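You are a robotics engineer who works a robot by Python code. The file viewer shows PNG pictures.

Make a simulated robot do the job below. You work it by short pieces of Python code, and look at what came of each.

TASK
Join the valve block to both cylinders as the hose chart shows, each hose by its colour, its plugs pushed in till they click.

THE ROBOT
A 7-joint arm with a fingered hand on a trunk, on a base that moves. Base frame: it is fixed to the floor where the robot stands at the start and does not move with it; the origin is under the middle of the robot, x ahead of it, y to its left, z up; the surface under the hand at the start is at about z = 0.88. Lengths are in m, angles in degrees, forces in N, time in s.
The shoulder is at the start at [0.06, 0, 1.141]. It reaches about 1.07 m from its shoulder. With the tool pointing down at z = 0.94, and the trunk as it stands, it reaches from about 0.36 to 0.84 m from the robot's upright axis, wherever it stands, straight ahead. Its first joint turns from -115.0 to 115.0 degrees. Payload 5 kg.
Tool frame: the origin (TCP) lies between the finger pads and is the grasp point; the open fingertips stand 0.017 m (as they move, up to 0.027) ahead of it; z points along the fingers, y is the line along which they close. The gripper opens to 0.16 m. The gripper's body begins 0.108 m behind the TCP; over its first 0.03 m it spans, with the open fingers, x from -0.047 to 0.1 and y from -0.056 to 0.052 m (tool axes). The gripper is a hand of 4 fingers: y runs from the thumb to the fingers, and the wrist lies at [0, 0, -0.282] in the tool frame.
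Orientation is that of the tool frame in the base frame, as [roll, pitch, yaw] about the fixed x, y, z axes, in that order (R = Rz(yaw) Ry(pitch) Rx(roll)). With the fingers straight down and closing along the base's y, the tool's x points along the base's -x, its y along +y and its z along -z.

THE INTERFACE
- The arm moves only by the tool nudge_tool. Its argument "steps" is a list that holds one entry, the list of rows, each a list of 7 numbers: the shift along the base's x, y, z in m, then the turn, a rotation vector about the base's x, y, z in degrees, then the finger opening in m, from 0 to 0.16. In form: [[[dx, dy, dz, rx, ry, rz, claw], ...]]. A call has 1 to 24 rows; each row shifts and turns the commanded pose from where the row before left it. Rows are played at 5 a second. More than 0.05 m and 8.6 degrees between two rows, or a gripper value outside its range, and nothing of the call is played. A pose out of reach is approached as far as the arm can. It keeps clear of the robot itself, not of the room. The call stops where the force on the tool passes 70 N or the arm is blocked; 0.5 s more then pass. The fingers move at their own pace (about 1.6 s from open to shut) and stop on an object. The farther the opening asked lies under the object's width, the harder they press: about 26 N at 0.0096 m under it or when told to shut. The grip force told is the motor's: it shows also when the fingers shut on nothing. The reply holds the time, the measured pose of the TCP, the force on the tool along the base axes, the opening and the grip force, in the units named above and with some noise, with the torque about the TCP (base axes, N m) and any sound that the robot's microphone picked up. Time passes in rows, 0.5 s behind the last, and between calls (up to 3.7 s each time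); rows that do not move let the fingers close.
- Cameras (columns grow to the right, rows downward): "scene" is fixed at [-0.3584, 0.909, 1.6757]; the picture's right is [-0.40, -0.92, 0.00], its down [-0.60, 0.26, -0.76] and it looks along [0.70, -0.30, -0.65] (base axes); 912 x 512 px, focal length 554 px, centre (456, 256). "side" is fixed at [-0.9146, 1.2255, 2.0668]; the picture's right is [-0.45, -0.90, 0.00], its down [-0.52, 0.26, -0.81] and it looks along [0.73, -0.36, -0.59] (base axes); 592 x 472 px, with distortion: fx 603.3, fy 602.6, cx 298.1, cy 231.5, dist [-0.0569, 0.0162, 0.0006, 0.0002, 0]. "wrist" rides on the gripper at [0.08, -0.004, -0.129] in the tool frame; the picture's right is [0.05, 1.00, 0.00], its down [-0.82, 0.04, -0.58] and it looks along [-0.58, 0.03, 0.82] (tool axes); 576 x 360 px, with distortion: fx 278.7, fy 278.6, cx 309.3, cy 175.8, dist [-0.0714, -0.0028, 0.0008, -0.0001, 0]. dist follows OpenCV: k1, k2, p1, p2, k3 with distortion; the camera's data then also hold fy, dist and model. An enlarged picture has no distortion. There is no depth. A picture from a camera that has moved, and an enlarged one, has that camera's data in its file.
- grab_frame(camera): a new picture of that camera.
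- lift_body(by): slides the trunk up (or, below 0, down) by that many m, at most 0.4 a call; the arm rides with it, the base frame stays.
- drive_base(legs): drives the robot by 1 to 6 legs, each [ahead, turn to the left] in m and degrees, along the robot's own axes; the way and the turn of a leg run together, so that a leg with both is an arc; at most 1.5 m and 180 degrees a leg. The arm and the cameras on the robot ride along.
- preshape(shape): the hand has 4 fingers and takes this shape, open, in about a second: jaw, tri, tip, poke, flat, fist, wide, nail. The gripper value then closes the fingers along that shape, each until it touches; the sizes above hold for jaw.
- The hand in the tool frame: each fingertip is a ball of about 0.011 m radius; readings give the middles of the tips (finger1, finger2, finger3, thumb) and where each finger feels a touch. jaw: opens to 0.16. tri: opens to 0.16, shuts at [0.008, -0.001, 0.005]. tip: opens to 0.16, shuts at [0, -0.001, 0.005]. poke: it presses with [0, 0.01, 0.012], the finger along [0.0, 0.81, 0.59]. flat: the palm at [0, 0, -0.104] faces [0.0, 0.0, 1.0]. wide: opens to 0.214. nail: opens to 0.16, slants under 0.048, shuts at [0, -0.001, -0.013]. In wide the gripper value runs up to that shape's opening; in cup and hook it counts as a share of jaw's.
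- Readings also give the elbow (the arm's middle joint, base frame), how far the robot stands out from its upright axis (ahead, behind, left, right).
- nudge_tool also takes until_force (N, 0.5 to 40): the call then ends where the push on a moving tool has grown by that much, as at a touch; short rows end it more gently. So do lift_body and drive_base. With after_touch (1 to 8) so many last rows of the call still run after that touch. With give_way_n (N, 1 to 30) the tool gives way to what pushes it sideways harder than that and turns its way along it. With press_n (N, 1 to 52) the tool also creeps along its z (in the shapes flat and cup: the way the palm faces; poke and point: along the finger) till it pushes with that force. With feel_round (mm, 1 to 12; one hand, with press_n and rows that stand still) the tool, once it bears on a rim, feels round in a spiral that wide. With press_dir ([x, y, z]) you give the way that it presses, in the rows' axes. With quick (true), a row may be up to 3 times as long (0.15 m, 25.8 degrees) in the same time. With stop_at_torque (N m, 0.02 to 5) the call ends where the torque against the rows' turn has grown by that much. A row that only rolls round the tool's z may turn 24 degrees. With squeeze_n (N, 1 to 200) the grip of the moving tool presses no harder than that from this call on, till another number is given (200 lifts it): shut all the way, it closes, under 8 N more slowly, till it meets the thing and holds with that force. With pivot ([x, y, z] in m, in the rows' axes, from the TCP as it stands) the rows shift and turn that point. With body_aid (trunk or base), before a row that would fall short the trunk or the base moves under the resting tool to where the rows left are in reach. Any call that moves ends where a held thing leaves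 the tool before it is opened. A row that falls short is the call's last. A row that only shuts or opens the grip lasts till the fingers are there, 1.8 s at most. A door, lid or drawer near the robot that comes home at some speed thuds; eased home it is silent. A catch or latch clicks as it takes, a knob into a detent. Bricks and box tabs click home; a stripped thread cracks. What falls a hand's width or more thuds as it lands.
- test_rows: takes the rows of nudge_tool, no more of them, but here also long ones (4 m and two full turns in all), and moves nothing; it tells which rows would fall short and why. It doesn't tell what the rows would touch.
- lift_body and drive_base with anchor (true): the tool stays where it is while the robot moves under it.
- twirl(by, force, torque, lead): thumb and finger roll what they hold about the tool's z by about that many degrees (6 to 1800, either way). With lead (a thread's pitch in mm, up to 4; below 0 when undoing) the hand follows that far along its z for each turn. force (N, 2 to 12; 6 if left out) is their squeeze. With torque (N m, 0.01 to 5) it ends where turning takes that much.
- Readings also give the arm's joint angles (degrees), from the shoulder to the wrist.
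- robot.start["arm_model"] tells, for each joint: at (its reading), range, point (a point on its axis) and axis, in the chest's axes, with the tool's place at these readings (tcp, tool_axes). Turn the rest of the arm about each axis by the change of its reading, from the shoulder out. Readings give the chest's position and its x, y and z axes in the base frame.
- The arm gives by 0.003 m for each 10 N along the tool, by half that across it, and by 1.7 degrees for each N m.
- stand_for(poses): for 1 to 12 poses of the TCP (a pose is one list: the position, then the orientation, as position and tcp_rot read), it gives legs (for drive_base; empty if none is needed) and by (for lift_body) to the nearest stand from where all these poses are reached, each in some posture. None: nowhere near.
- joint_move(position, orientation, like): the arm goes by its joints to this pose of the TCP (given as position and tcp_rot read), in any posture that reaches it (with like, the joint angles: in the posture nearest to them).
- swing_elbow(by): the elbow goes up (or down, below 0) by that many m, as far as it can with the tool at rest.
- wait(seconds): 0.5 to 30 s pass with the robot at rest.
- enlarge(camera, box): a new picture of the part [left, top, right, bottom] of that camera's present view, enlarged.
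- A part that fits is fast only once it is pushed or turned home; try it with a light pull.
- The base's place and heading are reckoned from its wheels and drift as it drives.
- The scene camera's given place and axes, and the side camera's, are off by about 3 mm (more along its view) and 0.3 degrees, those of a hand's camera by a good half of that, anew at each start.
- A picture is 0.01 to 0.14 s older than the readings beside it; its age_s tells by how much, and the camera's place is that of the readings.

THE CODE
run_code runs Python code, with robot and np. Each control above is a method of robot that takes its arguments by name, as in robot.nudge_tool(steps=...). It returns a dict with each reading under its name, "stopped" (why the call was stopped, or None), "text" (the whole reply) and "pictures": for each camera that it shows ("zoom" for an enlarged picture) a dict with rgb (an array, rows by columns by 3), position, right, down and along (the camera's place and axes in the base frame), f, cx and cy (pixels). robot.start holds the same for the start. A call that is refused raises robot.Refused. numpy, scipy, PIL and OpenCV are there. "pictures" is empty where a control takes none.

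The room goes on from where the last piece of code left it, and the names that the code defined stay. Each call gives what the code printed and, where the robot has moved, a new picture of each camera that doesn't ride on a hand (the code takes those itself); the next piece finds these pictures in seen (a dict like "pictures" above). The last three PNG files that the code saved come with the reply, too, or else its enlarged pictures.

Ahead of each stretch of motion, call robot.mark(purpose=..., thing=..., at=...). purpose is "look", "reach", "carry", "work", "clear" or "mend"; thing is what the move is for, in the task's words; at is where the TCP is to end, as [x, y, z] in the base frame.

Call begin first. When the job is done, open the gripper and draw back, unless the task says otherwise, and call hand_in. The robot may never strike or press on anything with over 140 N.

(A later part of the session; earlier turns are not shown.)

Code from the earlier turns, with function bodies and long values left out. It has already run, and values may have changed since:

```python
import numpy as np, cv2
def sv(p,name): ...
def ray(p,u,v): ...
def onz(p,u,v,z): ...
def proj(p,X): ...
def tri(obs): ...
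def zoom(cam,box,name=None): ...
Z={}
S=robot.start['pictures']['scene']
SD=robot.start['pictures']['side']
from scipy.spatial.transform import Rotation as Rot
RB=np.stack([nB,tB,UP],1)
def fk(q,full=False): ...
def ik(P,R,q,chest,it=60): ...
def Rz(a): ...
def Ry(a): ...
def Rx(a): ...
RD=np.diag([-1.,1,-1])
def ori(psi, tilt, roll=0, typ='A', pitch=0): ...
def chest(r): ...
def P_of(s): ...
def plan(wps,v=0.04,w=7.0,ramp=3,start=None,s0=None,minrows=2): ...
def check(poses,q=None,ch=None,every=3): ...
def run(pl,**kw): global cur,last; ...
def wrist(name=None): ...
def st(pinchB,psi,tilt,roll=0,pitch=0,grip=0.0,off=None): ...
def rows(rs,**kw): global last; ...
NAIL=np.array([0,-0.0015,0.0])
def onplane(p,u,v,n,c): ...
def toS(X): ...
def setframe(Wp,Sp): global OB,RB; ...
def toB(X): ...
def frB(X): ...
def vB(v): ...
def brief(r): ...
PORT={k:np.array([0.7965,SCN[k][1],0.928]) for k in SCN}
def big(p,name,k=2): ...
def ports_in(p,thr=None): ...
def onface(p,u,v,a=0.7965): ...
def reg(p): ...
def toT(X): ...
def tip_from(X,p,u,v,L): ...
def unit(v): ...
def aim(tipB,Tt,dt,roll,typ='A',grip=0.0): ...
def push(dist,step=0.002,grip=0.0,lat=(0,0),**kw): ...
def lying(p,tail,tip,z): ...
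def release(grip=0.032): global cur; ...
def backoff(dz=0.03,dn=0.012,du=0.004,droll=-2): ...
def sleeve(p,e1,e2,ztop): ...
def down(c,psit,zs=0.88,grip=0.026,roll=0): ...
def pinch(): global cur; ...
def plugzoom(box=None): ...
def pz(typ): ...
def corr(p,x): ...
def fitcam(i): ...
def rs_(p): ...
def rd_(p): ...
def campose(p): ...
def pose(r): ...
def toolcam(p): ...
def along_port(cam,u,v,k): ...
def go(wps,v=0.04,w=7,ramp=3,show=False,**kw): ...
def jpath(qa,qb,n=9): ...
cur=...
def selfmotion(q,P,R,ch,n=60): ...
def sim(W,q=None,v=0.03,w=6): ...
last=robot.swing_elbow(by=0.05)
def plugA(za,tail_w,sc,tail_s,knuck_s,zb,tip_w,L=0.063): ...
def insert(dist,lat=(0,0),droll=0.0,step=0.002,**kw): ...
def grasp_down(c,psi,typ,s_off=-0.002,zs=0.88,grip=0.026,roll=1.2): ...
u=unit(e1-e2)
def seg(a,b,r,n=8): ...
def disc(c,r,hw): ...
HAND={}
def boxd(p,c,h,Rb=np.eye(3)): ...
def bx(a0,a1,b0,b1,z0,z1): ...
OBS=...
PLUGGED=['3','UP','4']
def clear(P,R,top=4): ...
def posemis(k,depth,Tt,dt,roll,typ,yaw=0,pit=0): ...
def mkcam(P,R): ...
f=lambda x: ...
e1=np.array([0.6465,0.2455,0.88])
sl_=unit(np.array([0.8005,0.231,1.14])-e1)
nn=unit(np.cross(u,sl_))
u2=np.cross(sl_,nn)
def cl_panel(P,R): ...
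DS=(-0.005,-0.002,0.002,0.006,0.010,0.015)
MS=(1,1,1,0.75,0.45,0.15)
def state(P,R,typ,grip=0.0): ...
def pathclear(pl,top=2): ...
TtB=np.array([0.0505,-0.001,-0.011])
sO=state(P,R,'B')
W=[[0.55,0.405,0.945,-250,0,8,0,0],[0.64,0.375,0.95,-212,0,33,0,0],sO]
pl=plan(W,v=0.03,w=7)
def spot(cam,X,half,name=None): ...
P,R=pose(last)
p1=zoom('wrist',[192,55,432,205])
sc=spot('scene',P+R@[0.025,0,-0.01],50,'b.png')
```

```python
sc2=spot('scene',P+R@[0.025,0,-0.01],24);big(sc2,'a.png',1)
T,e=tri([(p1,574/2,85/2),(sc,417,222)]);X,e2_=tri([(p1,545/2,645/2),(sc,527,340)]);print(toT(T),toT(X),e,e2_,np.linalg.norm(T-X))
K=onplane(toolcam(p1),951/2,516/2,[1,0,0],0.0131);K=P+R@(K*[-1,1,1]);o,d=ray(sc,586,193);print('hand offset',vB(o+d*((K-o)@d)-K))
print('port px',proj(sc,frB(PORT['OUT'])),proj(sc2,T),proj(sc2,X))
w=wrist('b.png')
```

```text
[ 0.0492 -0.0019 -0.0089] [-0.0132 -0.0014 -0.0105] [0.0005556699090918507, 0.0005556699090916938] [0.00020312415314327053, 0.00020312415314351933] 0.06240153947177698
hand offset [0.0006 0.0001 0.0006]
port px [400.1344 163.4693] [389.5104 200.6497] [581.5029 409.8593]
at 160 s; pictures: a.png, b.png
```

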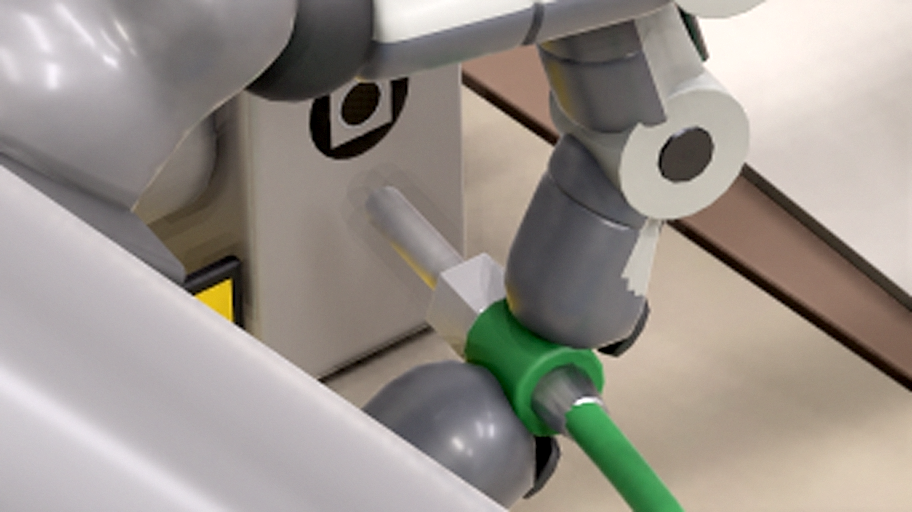

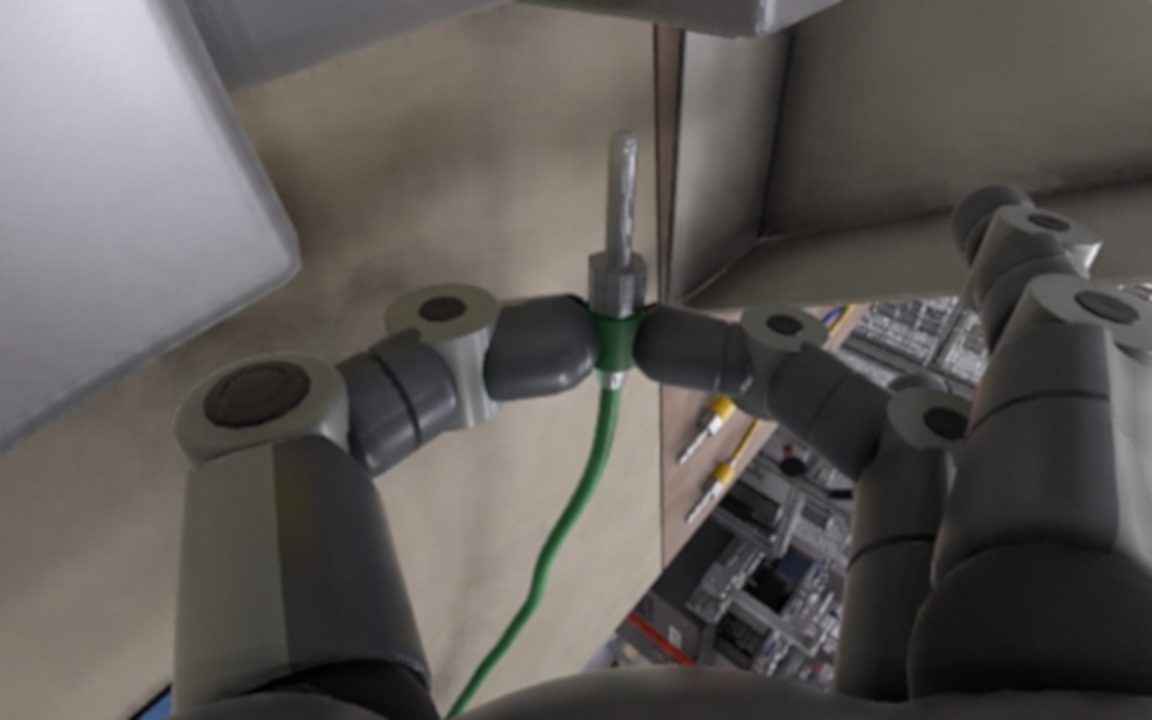

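```python
T,e=tri([(p1,574/2,85/2),(sc2,385,203)]);X,e2_=tri([(p1,545/2,645/2),(sc2,582,415)]);Tt=toT(T);dt=unit(toT(T)-toT(X));print(Tt,toT(X),dt,e,e2_)
DS=(-0.004,0.002,0.006,0.010,0.014,0.018,0.022,0.026,0.030);YW=(-10,-10,-8,-6,-4,-2.5,-1,0,0)
for d_,y in zip(DS,YW): print(d_,y,clear(*posemis('OUT',d_,Tt,dt,50,'B',y,0),3))
s=state(*posemis('OUT',-0.0045,Tt,dt,50,'B',-10,0),'B')
robot.mark(purpose='work',thing='green hose plug into PLATE OUT',at=frB(s[:3]+[0.034,-0.008,0]).tolist())
go([s],v=0.009,w=2.5,ramp=2)
P,R=pose(last);print('tip',toB(P+R@Tt),vB(R@dt),PORT['OUT'])
sc2=spot('scene',frB(PORT['OUT']+[-0.015,0,0]),24);big(sc2,'a.png',1);print(proj(sc2,P+R@Tt),proj(sc2,frB(PORT['OUT'])),proj(sc2,frB(PORT['OUT']-[0.0045,0,0])))
```

```text
[ 0.0493 -0.0019 -0.0093] [-0.0135 -0.0015 -0.0102] [ 0.9999 -0.0056  0.0131] [0.0005531382304481116, 0.0005531382304481164] [0.0003613655723909818, 0.0003613655723909289]
-0.004 -10 [(10.8, 'f3', 'panel'), (15.3, 'th', 'table'), (16.0, 'palm', 'IN')]
0.002 -10 [(8.8, 'f3', 'panel'), (11.4, 'palm', 'IN'), (15.0, 'th', 'IN')]
0.006 -8 [(5.0, 'f3', 'panel'), (11.4, 'palm', 'IN'), (14.1, 'th', 'IN')]
0.01 -6 [(2.5, 'f3', 'panel'), (11.5, 'palm', 'IN'), (13.1, 'th', 'IN')]
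0.014 -4 [(2.3, 'f3', 'panel'), (11.4, 'palm', 'IN'), (12.2, 'th', 'IN')]
0.018 -2.5 [(4.9, 'f3', 'panel'), (10.5, 'th', 'IN'), (10.7, 'palm', 'IN')]
0.022 -1 [(8.8, 'f3', 'panel'), (8.9, 'th', 'IN'), (9.9, 'palm', 'IN')]
0.026 0 [(6.5, 'th', 'IN'), (8.5, 'palm', 'IN'), (9.3, 'th', 'OUT')]
0.03 0 [(2.8, 'th', 'IN'), (5.4, 'th', 'OUT'), (5.9, 'palm', 'IN')]
rows 4
t 160.9 B [0.7432 0.3142 0.9239] F(B) [-0.1 -0.3 -0.3] M [ 0.02  0.02 -0.02] gap 0.0078 gf 20.0 q [6.5, 69.3, -52.1, 71.5, -21.3, 66.0, 80.2]
    fingertips: [[0.0298, 0.0949, 0.0051], [-0.0003, 0.0119, -0.0121], [-0.0301, 0.0956, 0.0044], [0.0, -0.0192, -0.0149]]
    touch: [-, [0.0006, 0.0053, -0.0105], -, [0.0005, -0.0098, -0.0119]]
tip [0.7931 0.3145 0.9291] [ 0.9853 -0.1706  0.0016] [0.7965 0.3149 0.9287]
[422.3373 220.3127] [405.9905 213.7012] [424.7392 226.8914]
at 161 s; pictures: scene, side, a.png
```

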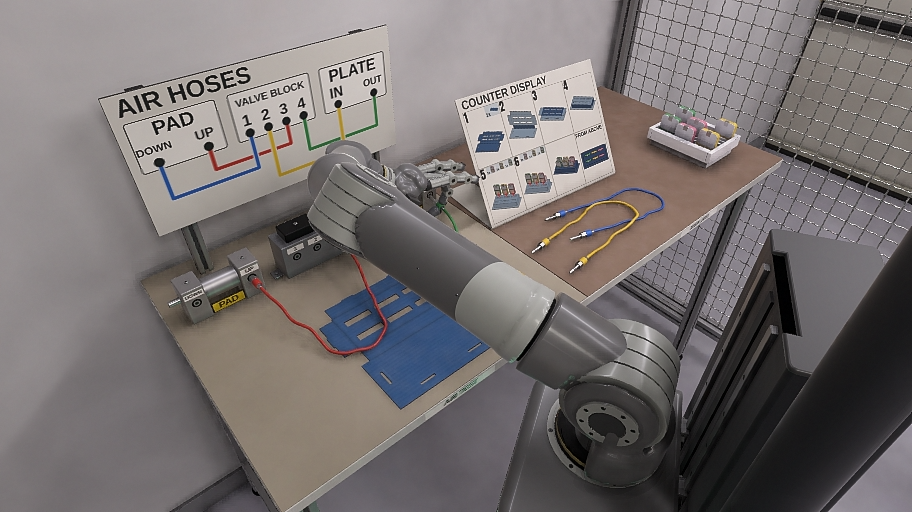

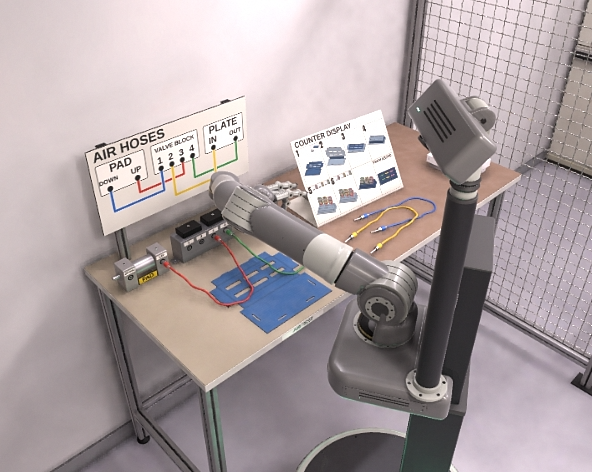

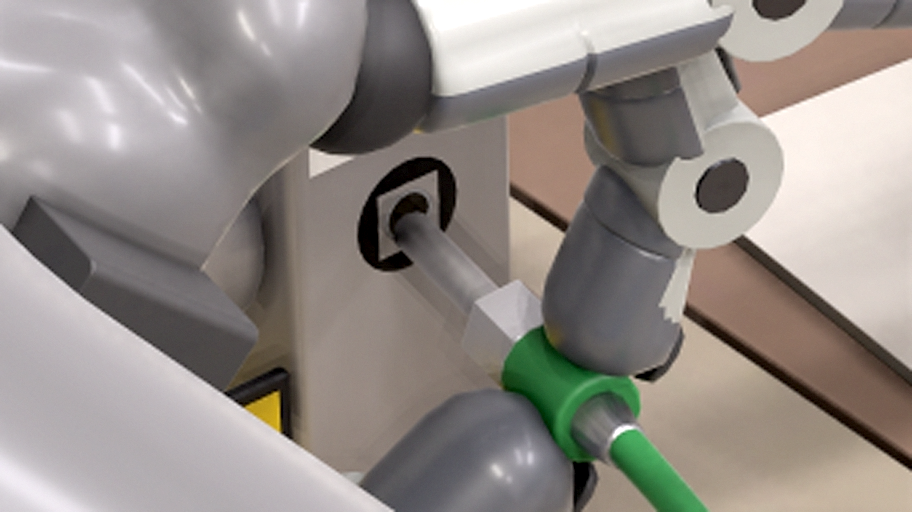

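```python
def feed(k,ds,yaws,roll,typ,lat=(0,0),**kw):
    global cur
    P,R=pose(last);rs=[]
    for d_,y in zip(ds,yaws):
        P2,R2=posemis(k,d_,Tt,dt,roll,typ,y,0);P2=P2+RB@np.array([0,lat[0]+max(d_,0)/2*np.sin(np.radians(y)),lat[1]])
        rs.append(list(P2-P)+list(np.degrees(Rot.from_matrix(R2@R.T).as_rotvec()))+[0]);P,R=P2,R2
    r=rows(rs,**kw);P,R=pose(last);cur=state(P,R,typ);print('    tip',toB(P+R@Tt),vB(R@dt));return r
ds=np.arange(-0.002,0.0141,0.002)
feed('OUT',ds,np.interp(ds,DS,YW),50,'B',lat=(-0.0006,0.0009),until_force=7)
sc2=spot('scene',frB(PORT['OUT']+[-0.035,-0.03,0.01]),45);big(sc2,'a.png',1)
```

```text
t 163.3 B [0.7549 0.31   0.9232] F(B) [-0.6 -2.  -1. ] M [ 0.   -0.02 -0.01] gap 0.0072 gf 19.8 q [7.0, 68.0, -51.1, 72.7, -20.7, 60.8, 78.7]
    fingertips: [[0.0298, 0.0949, 0.0051], [-0.0003, 0.0119, -0.0121], [-0.0301, 0.0963, 0.0042], [0.0, -0.0179, -0.0151]]
    touch: [-, [0.0002, 0.006, -0.0098], -, [0.0003, -0.0082, -0.0118]]
    stopped in row 9: the force on the tool changed by as much as was asked; the commanded pose now lies on the row's line, as far along as the tool got
    tip [0.8047 0.3142 0.9283] [ 0.996  -0.0894 -0.004 ]
at 163 s; pictures: scene, side, a.png
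```

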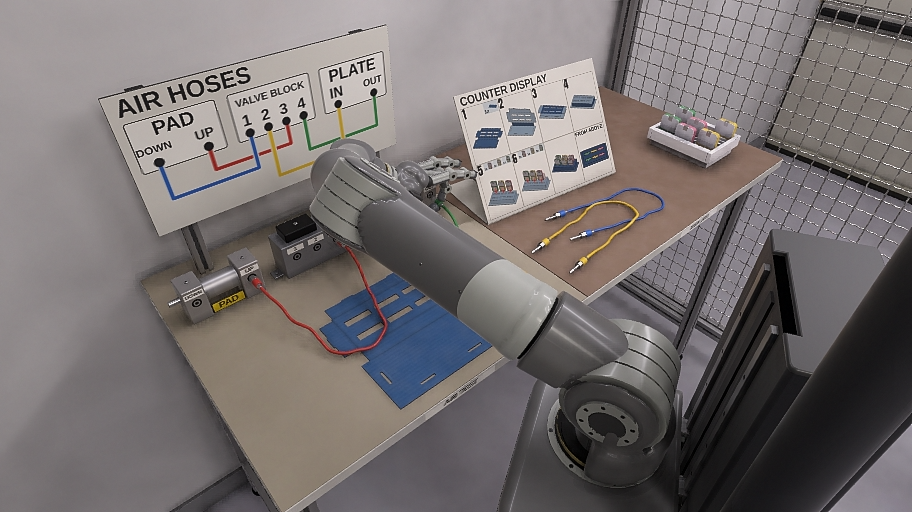

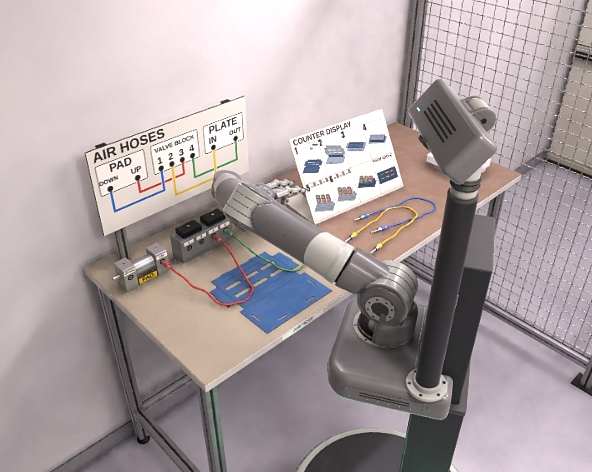

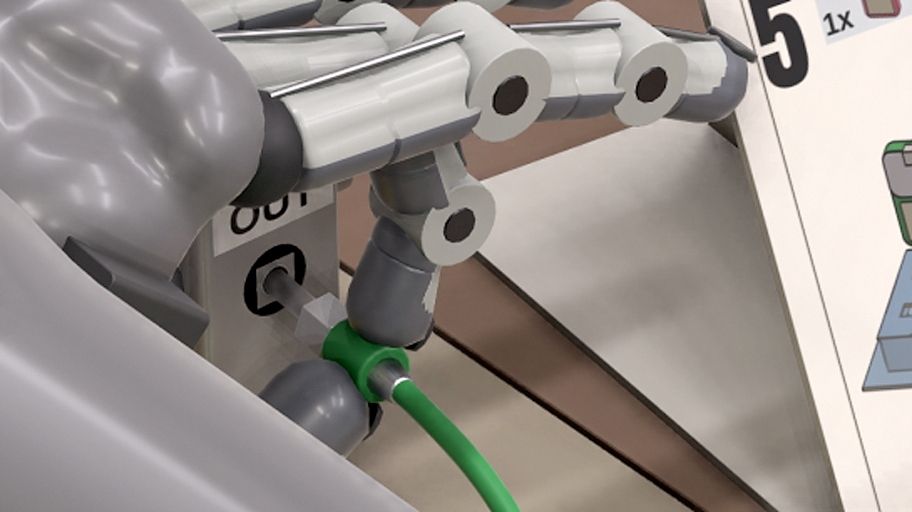

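```python
P,R=pose(last);F3=P+R@np.array(last['fingertips'][2]);print(toB(F3))
n1=spot('scene',F3,22,'a.png');n2=spot('side',F3,16,'b.png');dn=zoom('scene',[420,40,790,300],'c.png')
```

```text
[0.7188 0.2472 0.9936]
at 163 s; pictures: a.png, b.png, c.png
```

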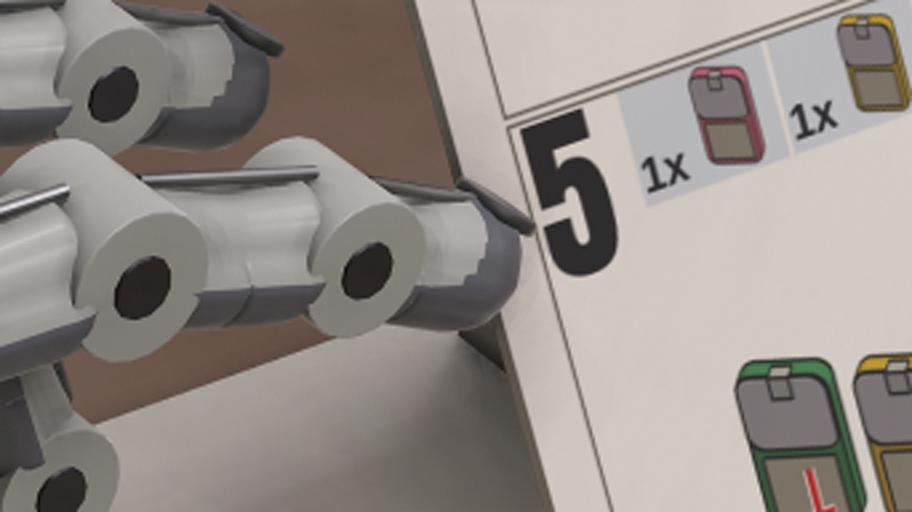

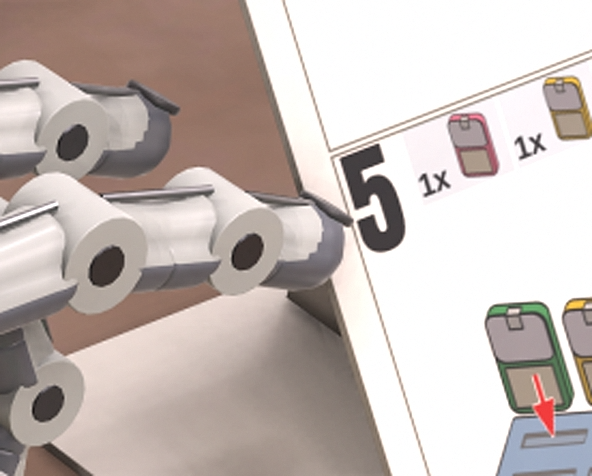

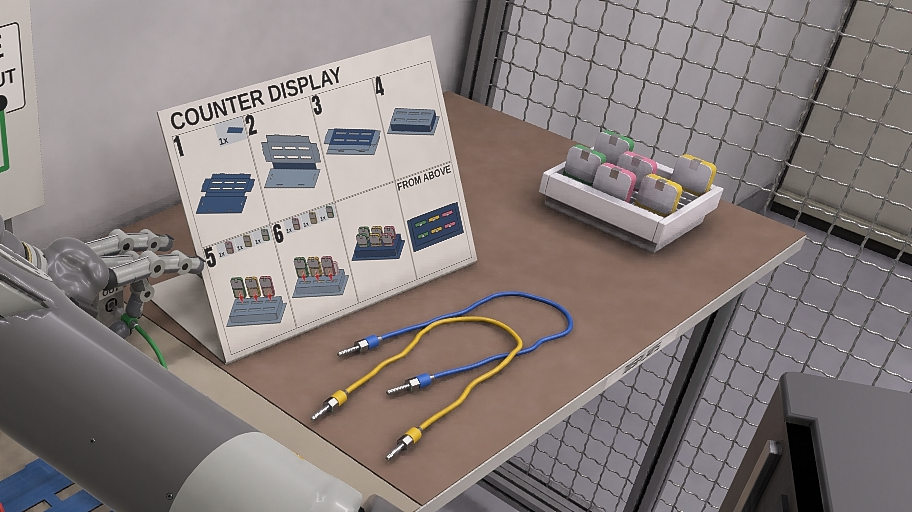

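```python
cam=rs_(dn);e1n=toB(onz(cam,227,361,0.883));e2n=toB(onz(cam,478,259,0.883));old=[toB(onz(rs_(Z['disp']),236,370,0.883)),toB(onz(rs_(Z['disp']),478,262,0.883))];print(e1n,e2n,e1n-old[0],e2n-old[1])
un=unit(e1n-e2n);dang=np.degrees(np.arctan2(un[1],un[0])-np.arctan2(*(old[0]-old[1])[1::-1]));print(dang)
Md=Rz(dang);e1b=e1+(e1n-old[0]);slb=Md@sl_;nb=Md@nn;ub=Md@u2
OBS['panel']=(e1b+slb*0.151-ub*0.207+nb*0.0015,np.array([0.0015,0.207,0.151]),np.stack([nb,ub,slb],1))
Xn,e=tri([(n1,533,231),(n2,352,221)]);o,d=ray(n1,533,231);Xn=onplane(n1,533,231,R[:,0],(P@R[:,0])-0.03);print('nail tip',toT(Xn))
for nm,x in(('f1',0.03),('f3',-0.03)):
    HAND[nm]=np.vstack([HAND[nm]]+[[x+dx,0.100,0.0155,0.0012] for dx in(-0.006,0,0.006)]+[[x+dx,0.105,0.004,0.0012] for dx in(-0.006,0.006)])
print('now',clear(P,R,3))
for roll in(54,57,60,63):
    print(roll)
    for d_,y in((0.008,-5),(0.014,-4),(0.02,-3),(0.030,-2),(0.030,0)): print('  ',d_,y,clear(*posemis('OUT',d_,Tt,dt,roll,'B',y,0),4))
```

```text
[0.6676 0.2413 0.883 ] [ 0.616  -0.1745  0.883 ] [ 0.0198 -0.0038  0.    ] [ 0.0047 -0.0062  0.    ]
-2.0286089353886188
nail tip [-0.03    0.1054  0.0128]
now [(4.9, 'f3', 'panel'), (14.3, 'palm', 'IN'), (15.4, 'th', 'table')]
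54
   0.008 -5 [(9.7, 'palm', 'IN'), (10.7, 'f3', 'panel'), (13.1, 'th', 'table'), (16.8, 'th', 'IN')]
   0.014 -4 [(6.0, 'f3', 'panel'), (6.3, 'palm', 'IN'), (12.4, 'th', 'IN'), (13.1, 'th', 'table')]
   0.02 -3 [(3.1, 'palm', 'IN'), (4.7, 'f3', 'panel'), (8.0, 'th', 'IN'), (13.1, 'th', 'table')]
   0.03 -2 [(-2.7, 'palm', 'IN'), (0.7, 'th', 'IN'), (3.7, 'f3', 'panel'), (4.5, 'th', 'OUT')]
   0.03 0 [(0.1, 'palm', 'IN'), (2.1, 'f3', 'panel'), (3.6, 'th', 'IN'), (5.1, 'th', 'OUT')]
57
   0.008 -5 [(6.7, 'palm', 'IN'), (10.3, 'th', 'table'), (14.7, 'f3', 'panel'), (17.1, 'th', 'IN')]
   0.014 -4 [(3.2, 'palm', 'IN'), (10.3, 'th', 'table'), (10.3, 'f3', 'panel'), (12.7, 'th', 'IN')]
   0.02 -3 [(-0.3, 'palm', 'IN'), (8.4, 'f3', 'panel'), (8.4, 'th', 'IN'), (10.3, 'th', 'table')]
   0.03 -2 [(-6.9, 'palm', 'IN'), (1.6, 'th', 'IN'), (4.3, 'th', 'OUT'), (5.3, 'th', 'barrel')]
   0.03 0 [(-3.6, 'palm', 'IN'), (4.3, 'th', 'IN'), (4.6, 'f3', 'panel'), (5.1, 'th', 'OUT')]
60
   0.008 -5 [(1.8, 'palm', 'IN'), (6.5, 'th', 'table'), (14.6, 'cam', 'IN'), (17.4, 'th', 'IN')]
   0.014 -4 [(-0.4, 'palm', 'IN'), (6.5, 'th', 'table'), (13.0, 'th', 'IN'), (14.6, 'cam', 'IN')]
   0.02 -3 [(-2.8, 'palm', 'IN'), (6.5, 'th', 'table'), (8.9, 'th', 'IN'), (12.3, 'f3', 'panel')]
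   0.03 -2 [(-10.2, 'palm', 'IN'), (2.7, 'th', 'IN'), (4.3, 'th', 'OUT'), (5.3, 'th', 'barrel')]
   0.03 0 [(-6.4, 'palm', 'IN'), (5.1, 'th', 'OUT'), (5.2, 'th', 'IN'), (6.5, 'th', 'table')]
63
   0.008 -5 [(-3.0, 'palm', 'IN'), (2.8, 'th', 'table'), (8.7, 'cam', 'IN'), (17.1, 'palm', 'barrel')]
   0.014 -4 [(-5.5, 'palm', 'IN'), (2.8, 'th', 'table'), (8.7, 'cam', 'IN'), (13.6, 'th', 'IN')]
   0.02 -3 [(-7.5, 'palm', 'IN'), (2.8, 'th', 'table'), (8.7, 'cam', 'IN'), (9.6, 'th', 'IN')]
   0.03 -2 [(-11.9, 'palm', 'IN'), (2.8, 'th', 'table'), (2.9, 'th', 'IN'), (4.3, 'th', 'OUT')]
   0.03 0 [(-9.1, 'palm', 'IN'), (2.8, 'th', 'table'), (5.0, 'th', 'OUT'), (6.0, 'th', 'IN')]
at 163 s; pictures: none, as the robot has not moved
```

```python
def feed(k,ds,yaws,rolls,typ,lat=(0,0),dry=False,**kw):
    global cur
    P,R=pose(last);rs=[];rolls=np.broadcast_to(rolls,len(ds));yaws=np.broadcast_to(yaws,len(ds))
    for d_,y,ro in zip(ds,yaws,rolls):
        P2,R2=posemis(k,d_,Tt,dt,ro,typ,y,0);P2=P2+RB@np.array([0,lat[0]+max(d_,0)/2*np.sin(np.radians(y)),lat[1]])
        rs.append(list(P2-P)+list(np.degrees(Rot.from_matrix(R2@R.T).as_rotvec()))+[0]);P,R=P2,R2
    r=rows(rs,**kw);P,R=pose(last);cur=state(P,R,typ);print('    tip',toB(P+R@Tt),vB(R@dt));return r
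ds=np.r_[0.008,0.008,0.009,np.arange(0.011,0.0351,0.002)]
yw=np.interp(ds,[0.008,0.014,0.02,0.028],[-5,-4,-2.5,0]);ro=np.r_[52.5,55,56.5,np.interp(ds[3:],[0.011,0.018,0.03],[57,56.5,53.5])]
feed('OUT',ds,yw,ro,'B',lat=(-0.0006,0.0003),until_force=19)
sc2=spot('scene',frB(PORT['OUT']+[-0.03,-0.02,0.015]),50);big(sc2,'a.png',1)
```

```text
t 167.3 B [0.7757 0.3045 0.9246] F(B) [-6.2 -2.9  1. ] M [ 0.21 -0.24  0.58] gap 0.0068 gf 20.0 q [4.9, 68.9, -52.4, 75.4, -21.5, 51.8, 81.5]
    fingertips: [[0.0298, 0.0949, 0.0051], [-0.0003, 0.0119, -0.0121], [-0.0298, 0.0954, 0.0039], [0.0, -0.0179, -0.0151]]
    touch: [-, [-0.0001, 0.0042, -0.0097], -, [-0.0002, -0.0088, -0.011]]
    stopped in row 16: the force on the tool changed by as much as was asked; the commanded pose now lies on the row's line, as far along as the tool got
    tip [0.8245 0.3152 0.93  ] [0.9993 0.0356 0.0131]
at 167 s; pictures: scene, side, a.png
```

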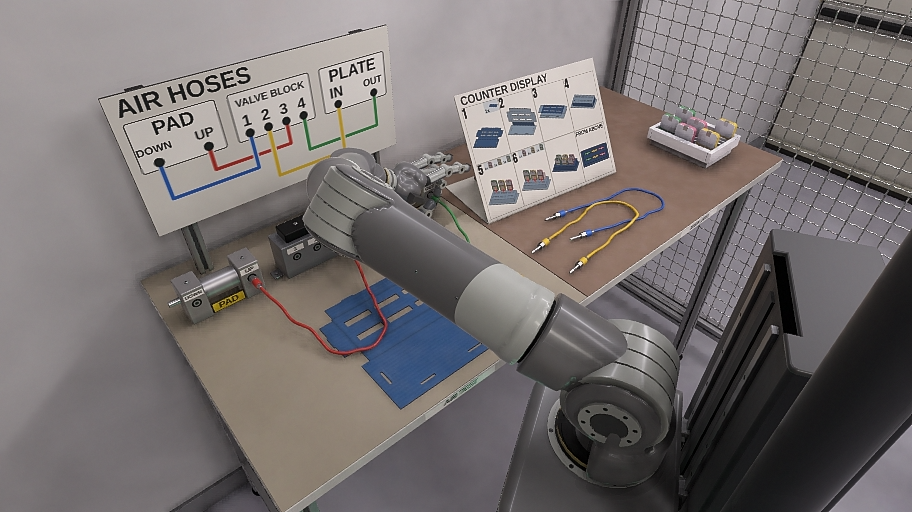

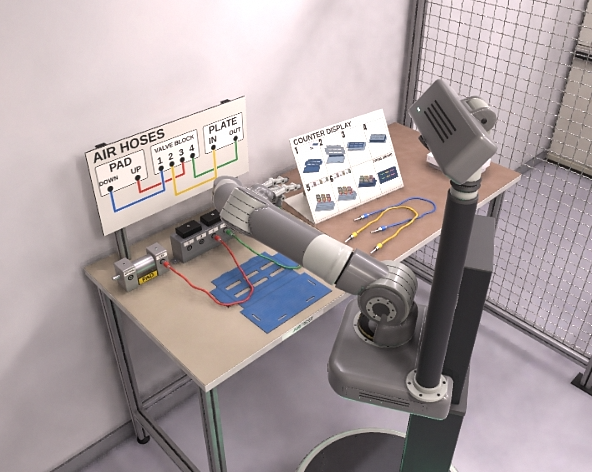

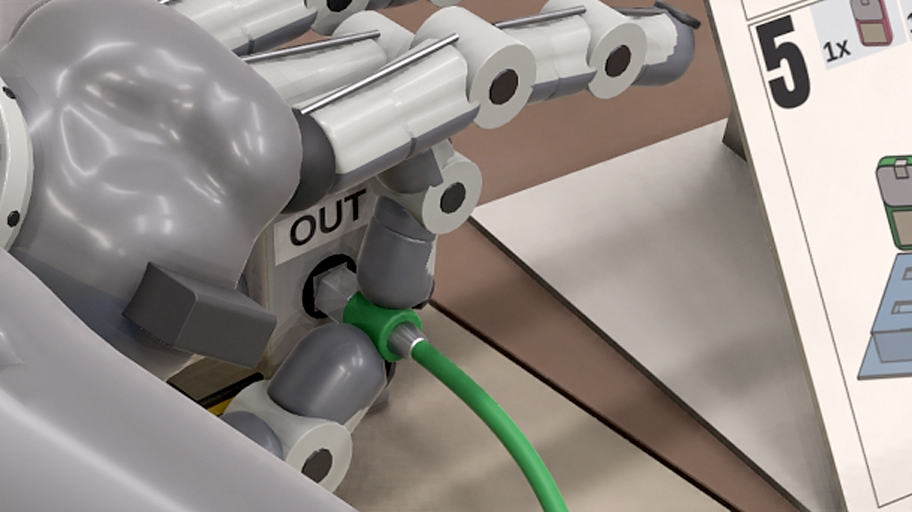

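```python
print('tail from face',along_port(sc2,417,347,'OUT'),clear(*pose(last),3))
for ro in(50,47,44): print(ro,clear(*posemis('OUT',0.030,Tt,dt,ro,'B',1,0),3))
feed('OUT',[0.0275,0.0275,0.0275,0.029,0.0305,0.032,0.0335,0.035,0.0365],1.5,[51.5,49,47,47,47,47,47,47,47],'B',lat=(-0.0006,0.0003),until_force=17)
sc2=spot('scene',frB(PORT['OUT']+[-0.03,-0.02,0.015]),50);big(sc2,'a.png',1)
```

```text
tail from face (np.float64(-0.03682355034599088), np.float64(0.0002696083321862856)) [(2.3, 'f3', 'panel'), (6.7, 'palm', 'IN'), (7.5, 'th', 'OUT')]
50 [(1.0, 'f3', 'panel'), (4.4, 'th', 'IN'), (5.7, 'th', 'OUT')]
47 [(2.1, 'f3', 'panel'), (4.1, 'th', 'IN'), (5.9, 'th', 'OUT')]
44 [(3.9, 'th', 'IN'), (4.0, 'f3', 'panel'), (6.2, 'th', 'OUT')]
t 169.3 B [0.7791 0.307  0.9245] F(B) [-15.7  -0.4   2. ] M [-0.03 -0.1   0.16] gap 0.0054 gf 19.7 q [9.7, 67.3, -48.7, 70.0, -20.1, 58.4, 74.7]
    fingertips: [[0.0298, 0.0949, 0.0051], [-0.0003, 0.0119, -0.0121], [-0.0301, 0.0954, 0.0048], [-0.0001, -0.0172, -0.0138]]
    touch: [-, [0.0, 0.0048, -0.01], -, [0.0, -0.0083, -0.0113]]
    heard: snap
    tip [0.8284 0.3151 0.9293] [ 0.9999 -0.0062 -0.0144]
at 169 s; pictures: scene, side, a.png
```

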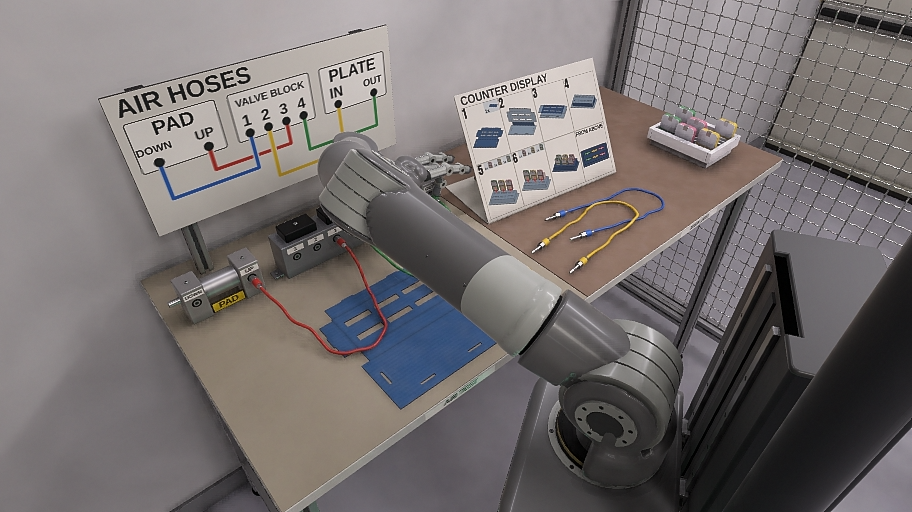

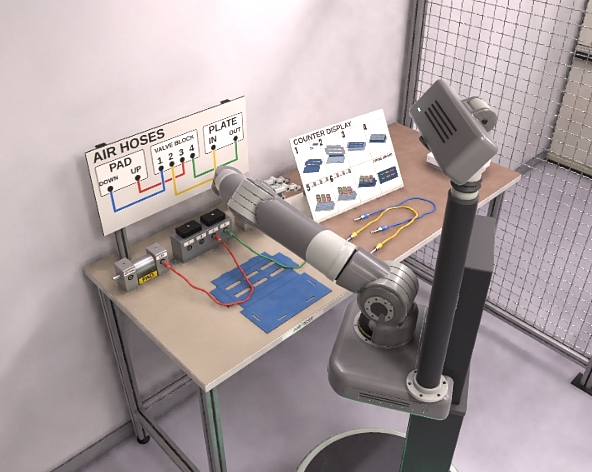

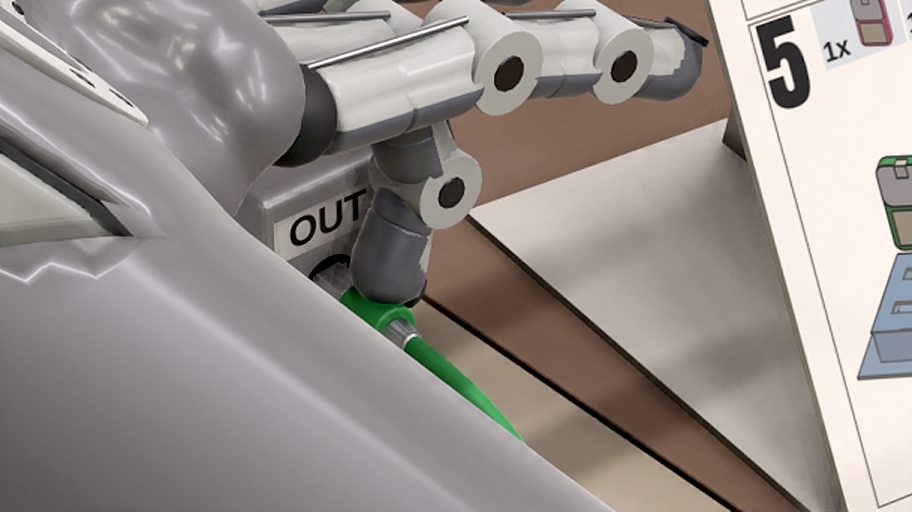

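```python
push(-0.008,step=0.002)
sc2=spot('scene',frB(PORT['OUT']+[-0.03,-0.02,0.015]),50);big(sc2,'a.png',1)
HAND['palm']=np.vstack([HAND['palm'],[[0.010,-0.028,-0.128,0.030],[-0.010,-0.028,-0.128,0.030]]]);PLUGGED.append('OUT')
sy=zoom('scene',[510,175,690,285]);cy_,py_=lying(rs_(sy),(398,385),(320,453),0.8875)
B0=cur[:3].copy();B0=toB(pose(last)[0]);g=0.03
def rel(dv,dps=0,dro=0,grip=0.03): s=cur.copy();s[:3]=B0+dv;s[3]+=dps;s[5]+=dro;s[7]=grip;return s
cur[7]=g
W=[rel([-0.003,0.011,0.011]),rel([-0.014,0.026,0.03]),rel([-0.06,0.055,0.07],0,-10),[0.56,0.37,1.01,-150,0,12,0,g],[0.45,0.25,0.985,-100,0,2,0,0.026],st([cy_[0],cy_[1],0.917],py_-180,0,grip=0.026,off=NAIL)]
pl=plan(W,v=0.04,w=8,ramp=4);print(len(pl[0]),[clear(p,R,1)[0] for p,R in pl[2]]);check(pl[2]);
```

```text
t 170.4 B [0.7772 0.3073 0.9251] F(B) [-0.1 -2.   0. ] M [ 0.01 -0.    0.01] gap 0.0053 gf 19.6 q [9.3, 66.8, -48.9, 71.2, -20.0, 57.5, 74.9]
    fingertips: [[0.0298, 0.0949, 0.0051], [-0.0003, 0.0119, -0.0121], [-0.0301, 0.0954, 0.0048], [-0.0003, -0.0168, -0.0142]]
    touch: [-, [0.0004, 0.0051, -0.0104], -, [-0.0001, -0.0084, -0.0098]]
    tip [0.8265 0.3157 0.9299]
sleeve [0.4318 0.1816 0.8875] psi 96.9 len 0.0645
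20 [(2.2, 'f3', 'panel'), (10.0, 'th', 'IN'), (25.1, 'th', 'IN'), (42.1, 'f1', 'panel'), (49.2, 'f1', 'panel'), (62.3, 'f1', 'panel'), (75.9, 'f1', 'panel'), (89.6, 'f1', 'panel'), (103.6, 'f1', 'panel'), (117.1, 'f1', 'panel'), (126.2, 'f1', 'panel'), (121.5, 'f1', 'table'), (115.5, 'f1', 'table'), (108.5, 'f1', 'table'), (100.5, 'f1', 'table'), (90.8, 'f1', 'table'), (66.5, 'f1', 'table'), (43.5, 'f1', 'table'), (28.0, 'f1', 'table'), (20.3, 'f1', 'table')]
0 [0.776 0.314 0.932] [  8.  66. -49.  72. -20.  58.  75.]  elb [0.45 0.69 1.27] wr [0.77 0.52 1.12]
3 [0.728 0.359 0.99 ] [  3.  52. -49.  84. -20.  59.  70.]  elb [0.4  0.7  1.36] wr [0.73 0.54 1.21]
6 [0.626 0.368 1.007] [  9.  28. -41. 106. -14.  48.  50.]  elb [0.3  0.63 1.47] wr [0.6  0.47 1.27]
9 [0.547 0.369 1.01 ] [ 22.  15. -33. 117.  -9.  48.  17.]  elb [0.23 0.58 1.51] wr [0.52 0.41 1.29]
12 [0.489 0.323 1.003] [ 36.  13. -30. 119.  -4.  51. -23.]  elb [0.22 0.55 1.51] wr [0.47 0.34 1.28]
15 [0.449 0.248 0.984] [ 51.  19. -27. 114.  -2.  56. -60.]  elb [0.24 0.5  1.49] wr [0.44 0.25 1.27]
18 [0.434 0.188 0.924] [ 61.  29. -22. 109.   2.  52. -81.]  elb [0.28 0.45 1.46] wr [0.43 0.19 1.21]
19 [0.433 0.182 0.917] [ 62.  31. -22. 108.   2.  51. -83.]  elb [0.28 0.44 1.45] wr [0.43 0.18 1.2 ]
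at 170 s; pictures: scene, side, a.png
```

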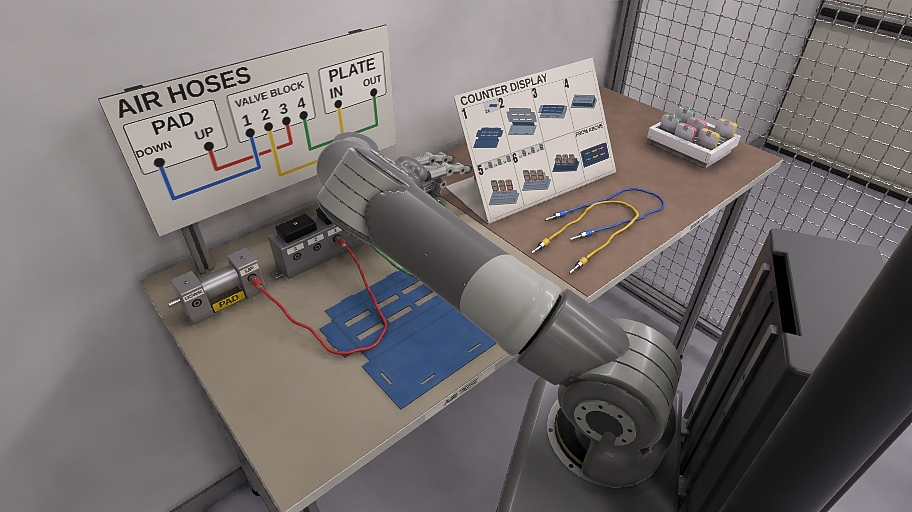

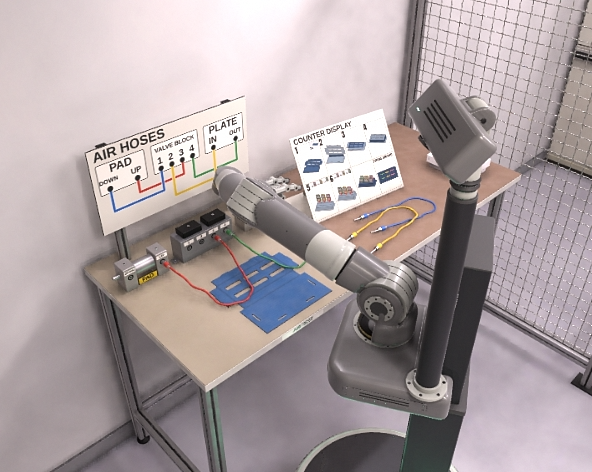

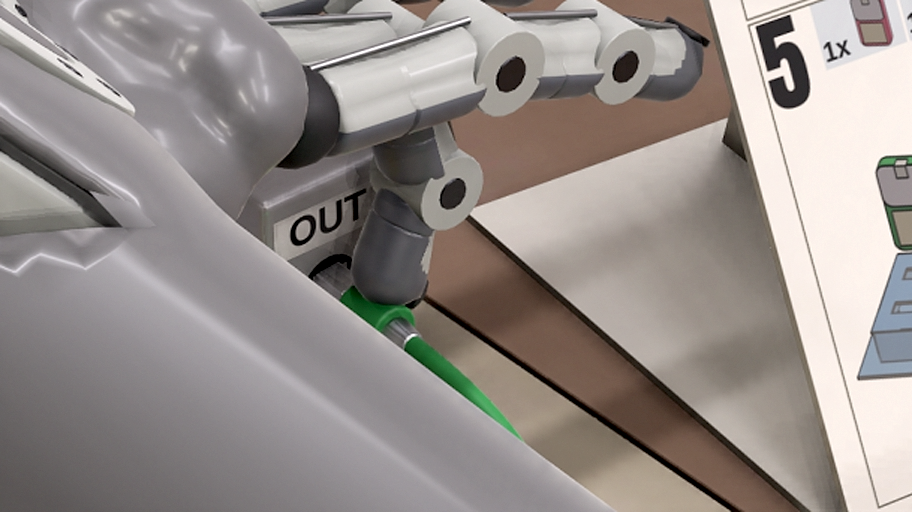

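```python
push(-0.004,step=0.002,grip=0)
sc2=spot('scene',frB(PORT['OUT']+[-0.03,-0.02,0.015]),50);big(sc2,'a.png',1)
```

```text
t 171.1 B [0.7776 0.3077 0.9231] F(B) [ 8.4 -5.7  1. ] M [ 0.04  0.02 -0.1 ] gap 0.0049 gf 19.8 q [9.0, 66.6, -49.0, 71.7, -20.0, 57.0, 75.1]
    fingertips: [[0.0298, 0.0949, 0.0051], [-0.0003, 0.0119, -0.0121], [-0.0301, 0.0954, 0.0048], [0.0002, -0.0164, -0.0149]]
    touch: [-, [0.0, 0.0053, -0.0097], -, [-0.0006, -0.0086, -0.0101]]
    tip [0.8268 0.3162 0.928 ]
at 171 s; pictures: scene, side, a.png
```

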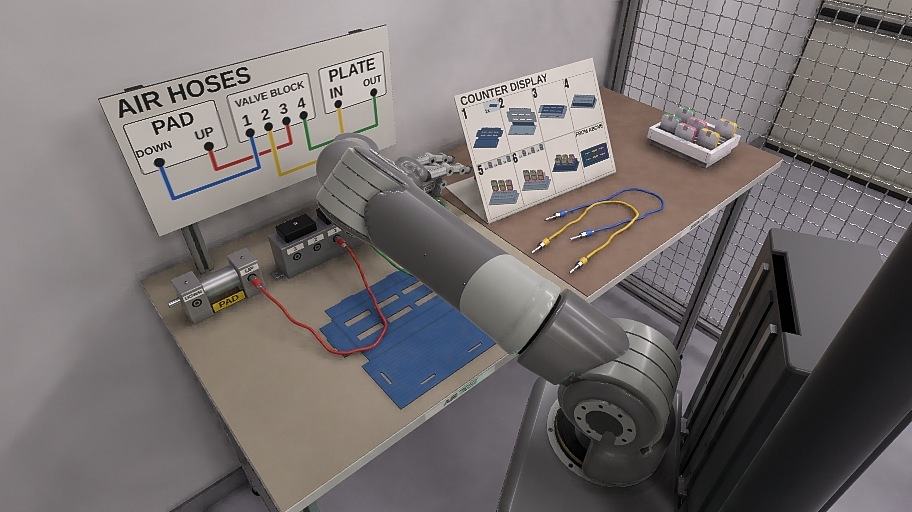

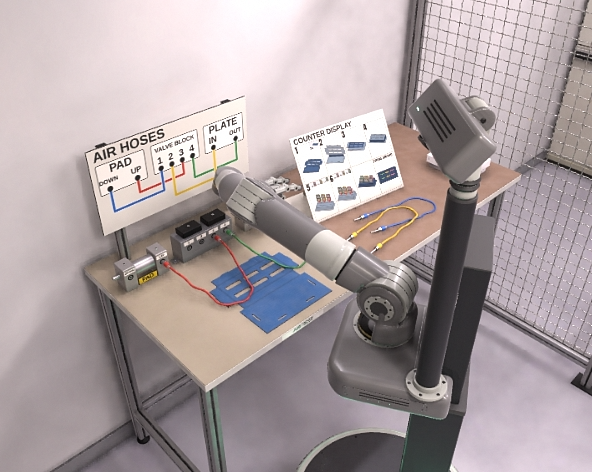

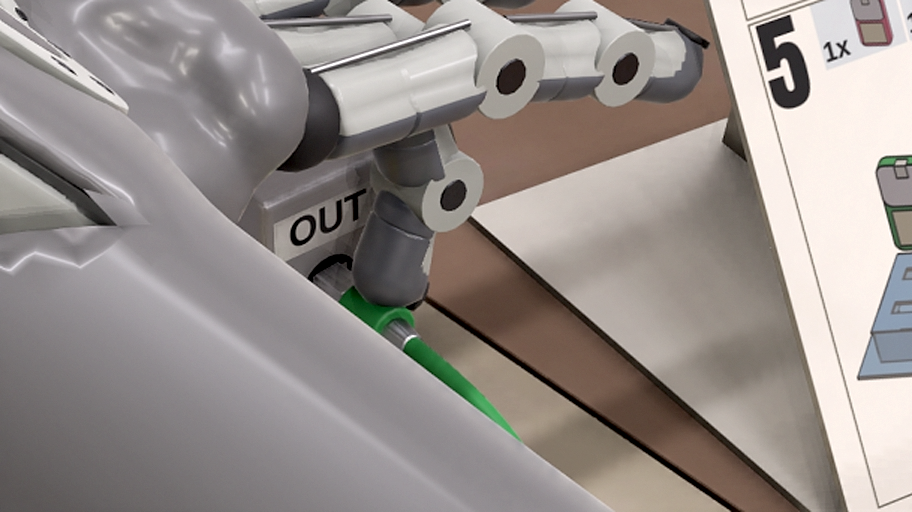

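```python
B0=toB(pose(last)[0]);cur[7]=g
W=[rel([-0.002,0.013,0.009]),rel([-0.012,0.03,0.028]),rel([-0.06,0.06,0.07],0,-10),[0.56,0.37,1.01,-150,0,12,0,g],[0.45,0.25,0.985,-100,0,2,0,0.026],st([cy_[0],cy_[1],0.917],py_-180,0,grip=0.026,off=NAIL)]
pl=plan(W,v=0.04,w=8,ramp=4)
def withprefix(pre,pl):
    pre=[[float(x) for x in np.r_[RB@np.array(p[:3]),0,0,0,p[3]]] for p in pre]
    return pre+pl[0],np.vstack([np.repeat(pl[1][:1],len(pre),0),pl[1]]),pl[2]
pl=withprefix([[0.004,0,0,0],[0,0.0007,0,g],[0,0.0007,0.0005,g]],pl);print(len(pl[0]),robot.test_rows(steps=[pl[0][:24]])['text'])
robot.mark(purpose='reach',thing='yellow hose plug',at=frB([cy_[0],cy_[1],0.879]).tolist())
run(pl)
w=wrist('a.png');zg=zoom('wrist',[230,85,390,185],'b.png')
```

```text
23 every row is in reach
fingertips at the last pose, as now bent (base frame): [[0.429, 0.364, 0.914], [0.366, 0.302, 0.931], [0.454, 0.309, 0.915], [0.339, 0.291, 0.934]]
t 177.0 B [0.4317 0.1834 0.9174] F(B) [-0.1 -0.4 -0.1] M [0.02 0.03 0.01] gap 0.0265 gf 0.1 q [61.7, 30.2, -22.5, 108.7, 3.0, 51.1, -83.5]
    fingertips: [[0.03, 0.1252, -0.0151], [-0.0005, 0.0229, -0.0124], [-0.0301, 0.1238, -0.0145], [-0.0004, -0.0271, -0.0139]]
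at 177 s; pictures: scene, side, a.png, b.png
```

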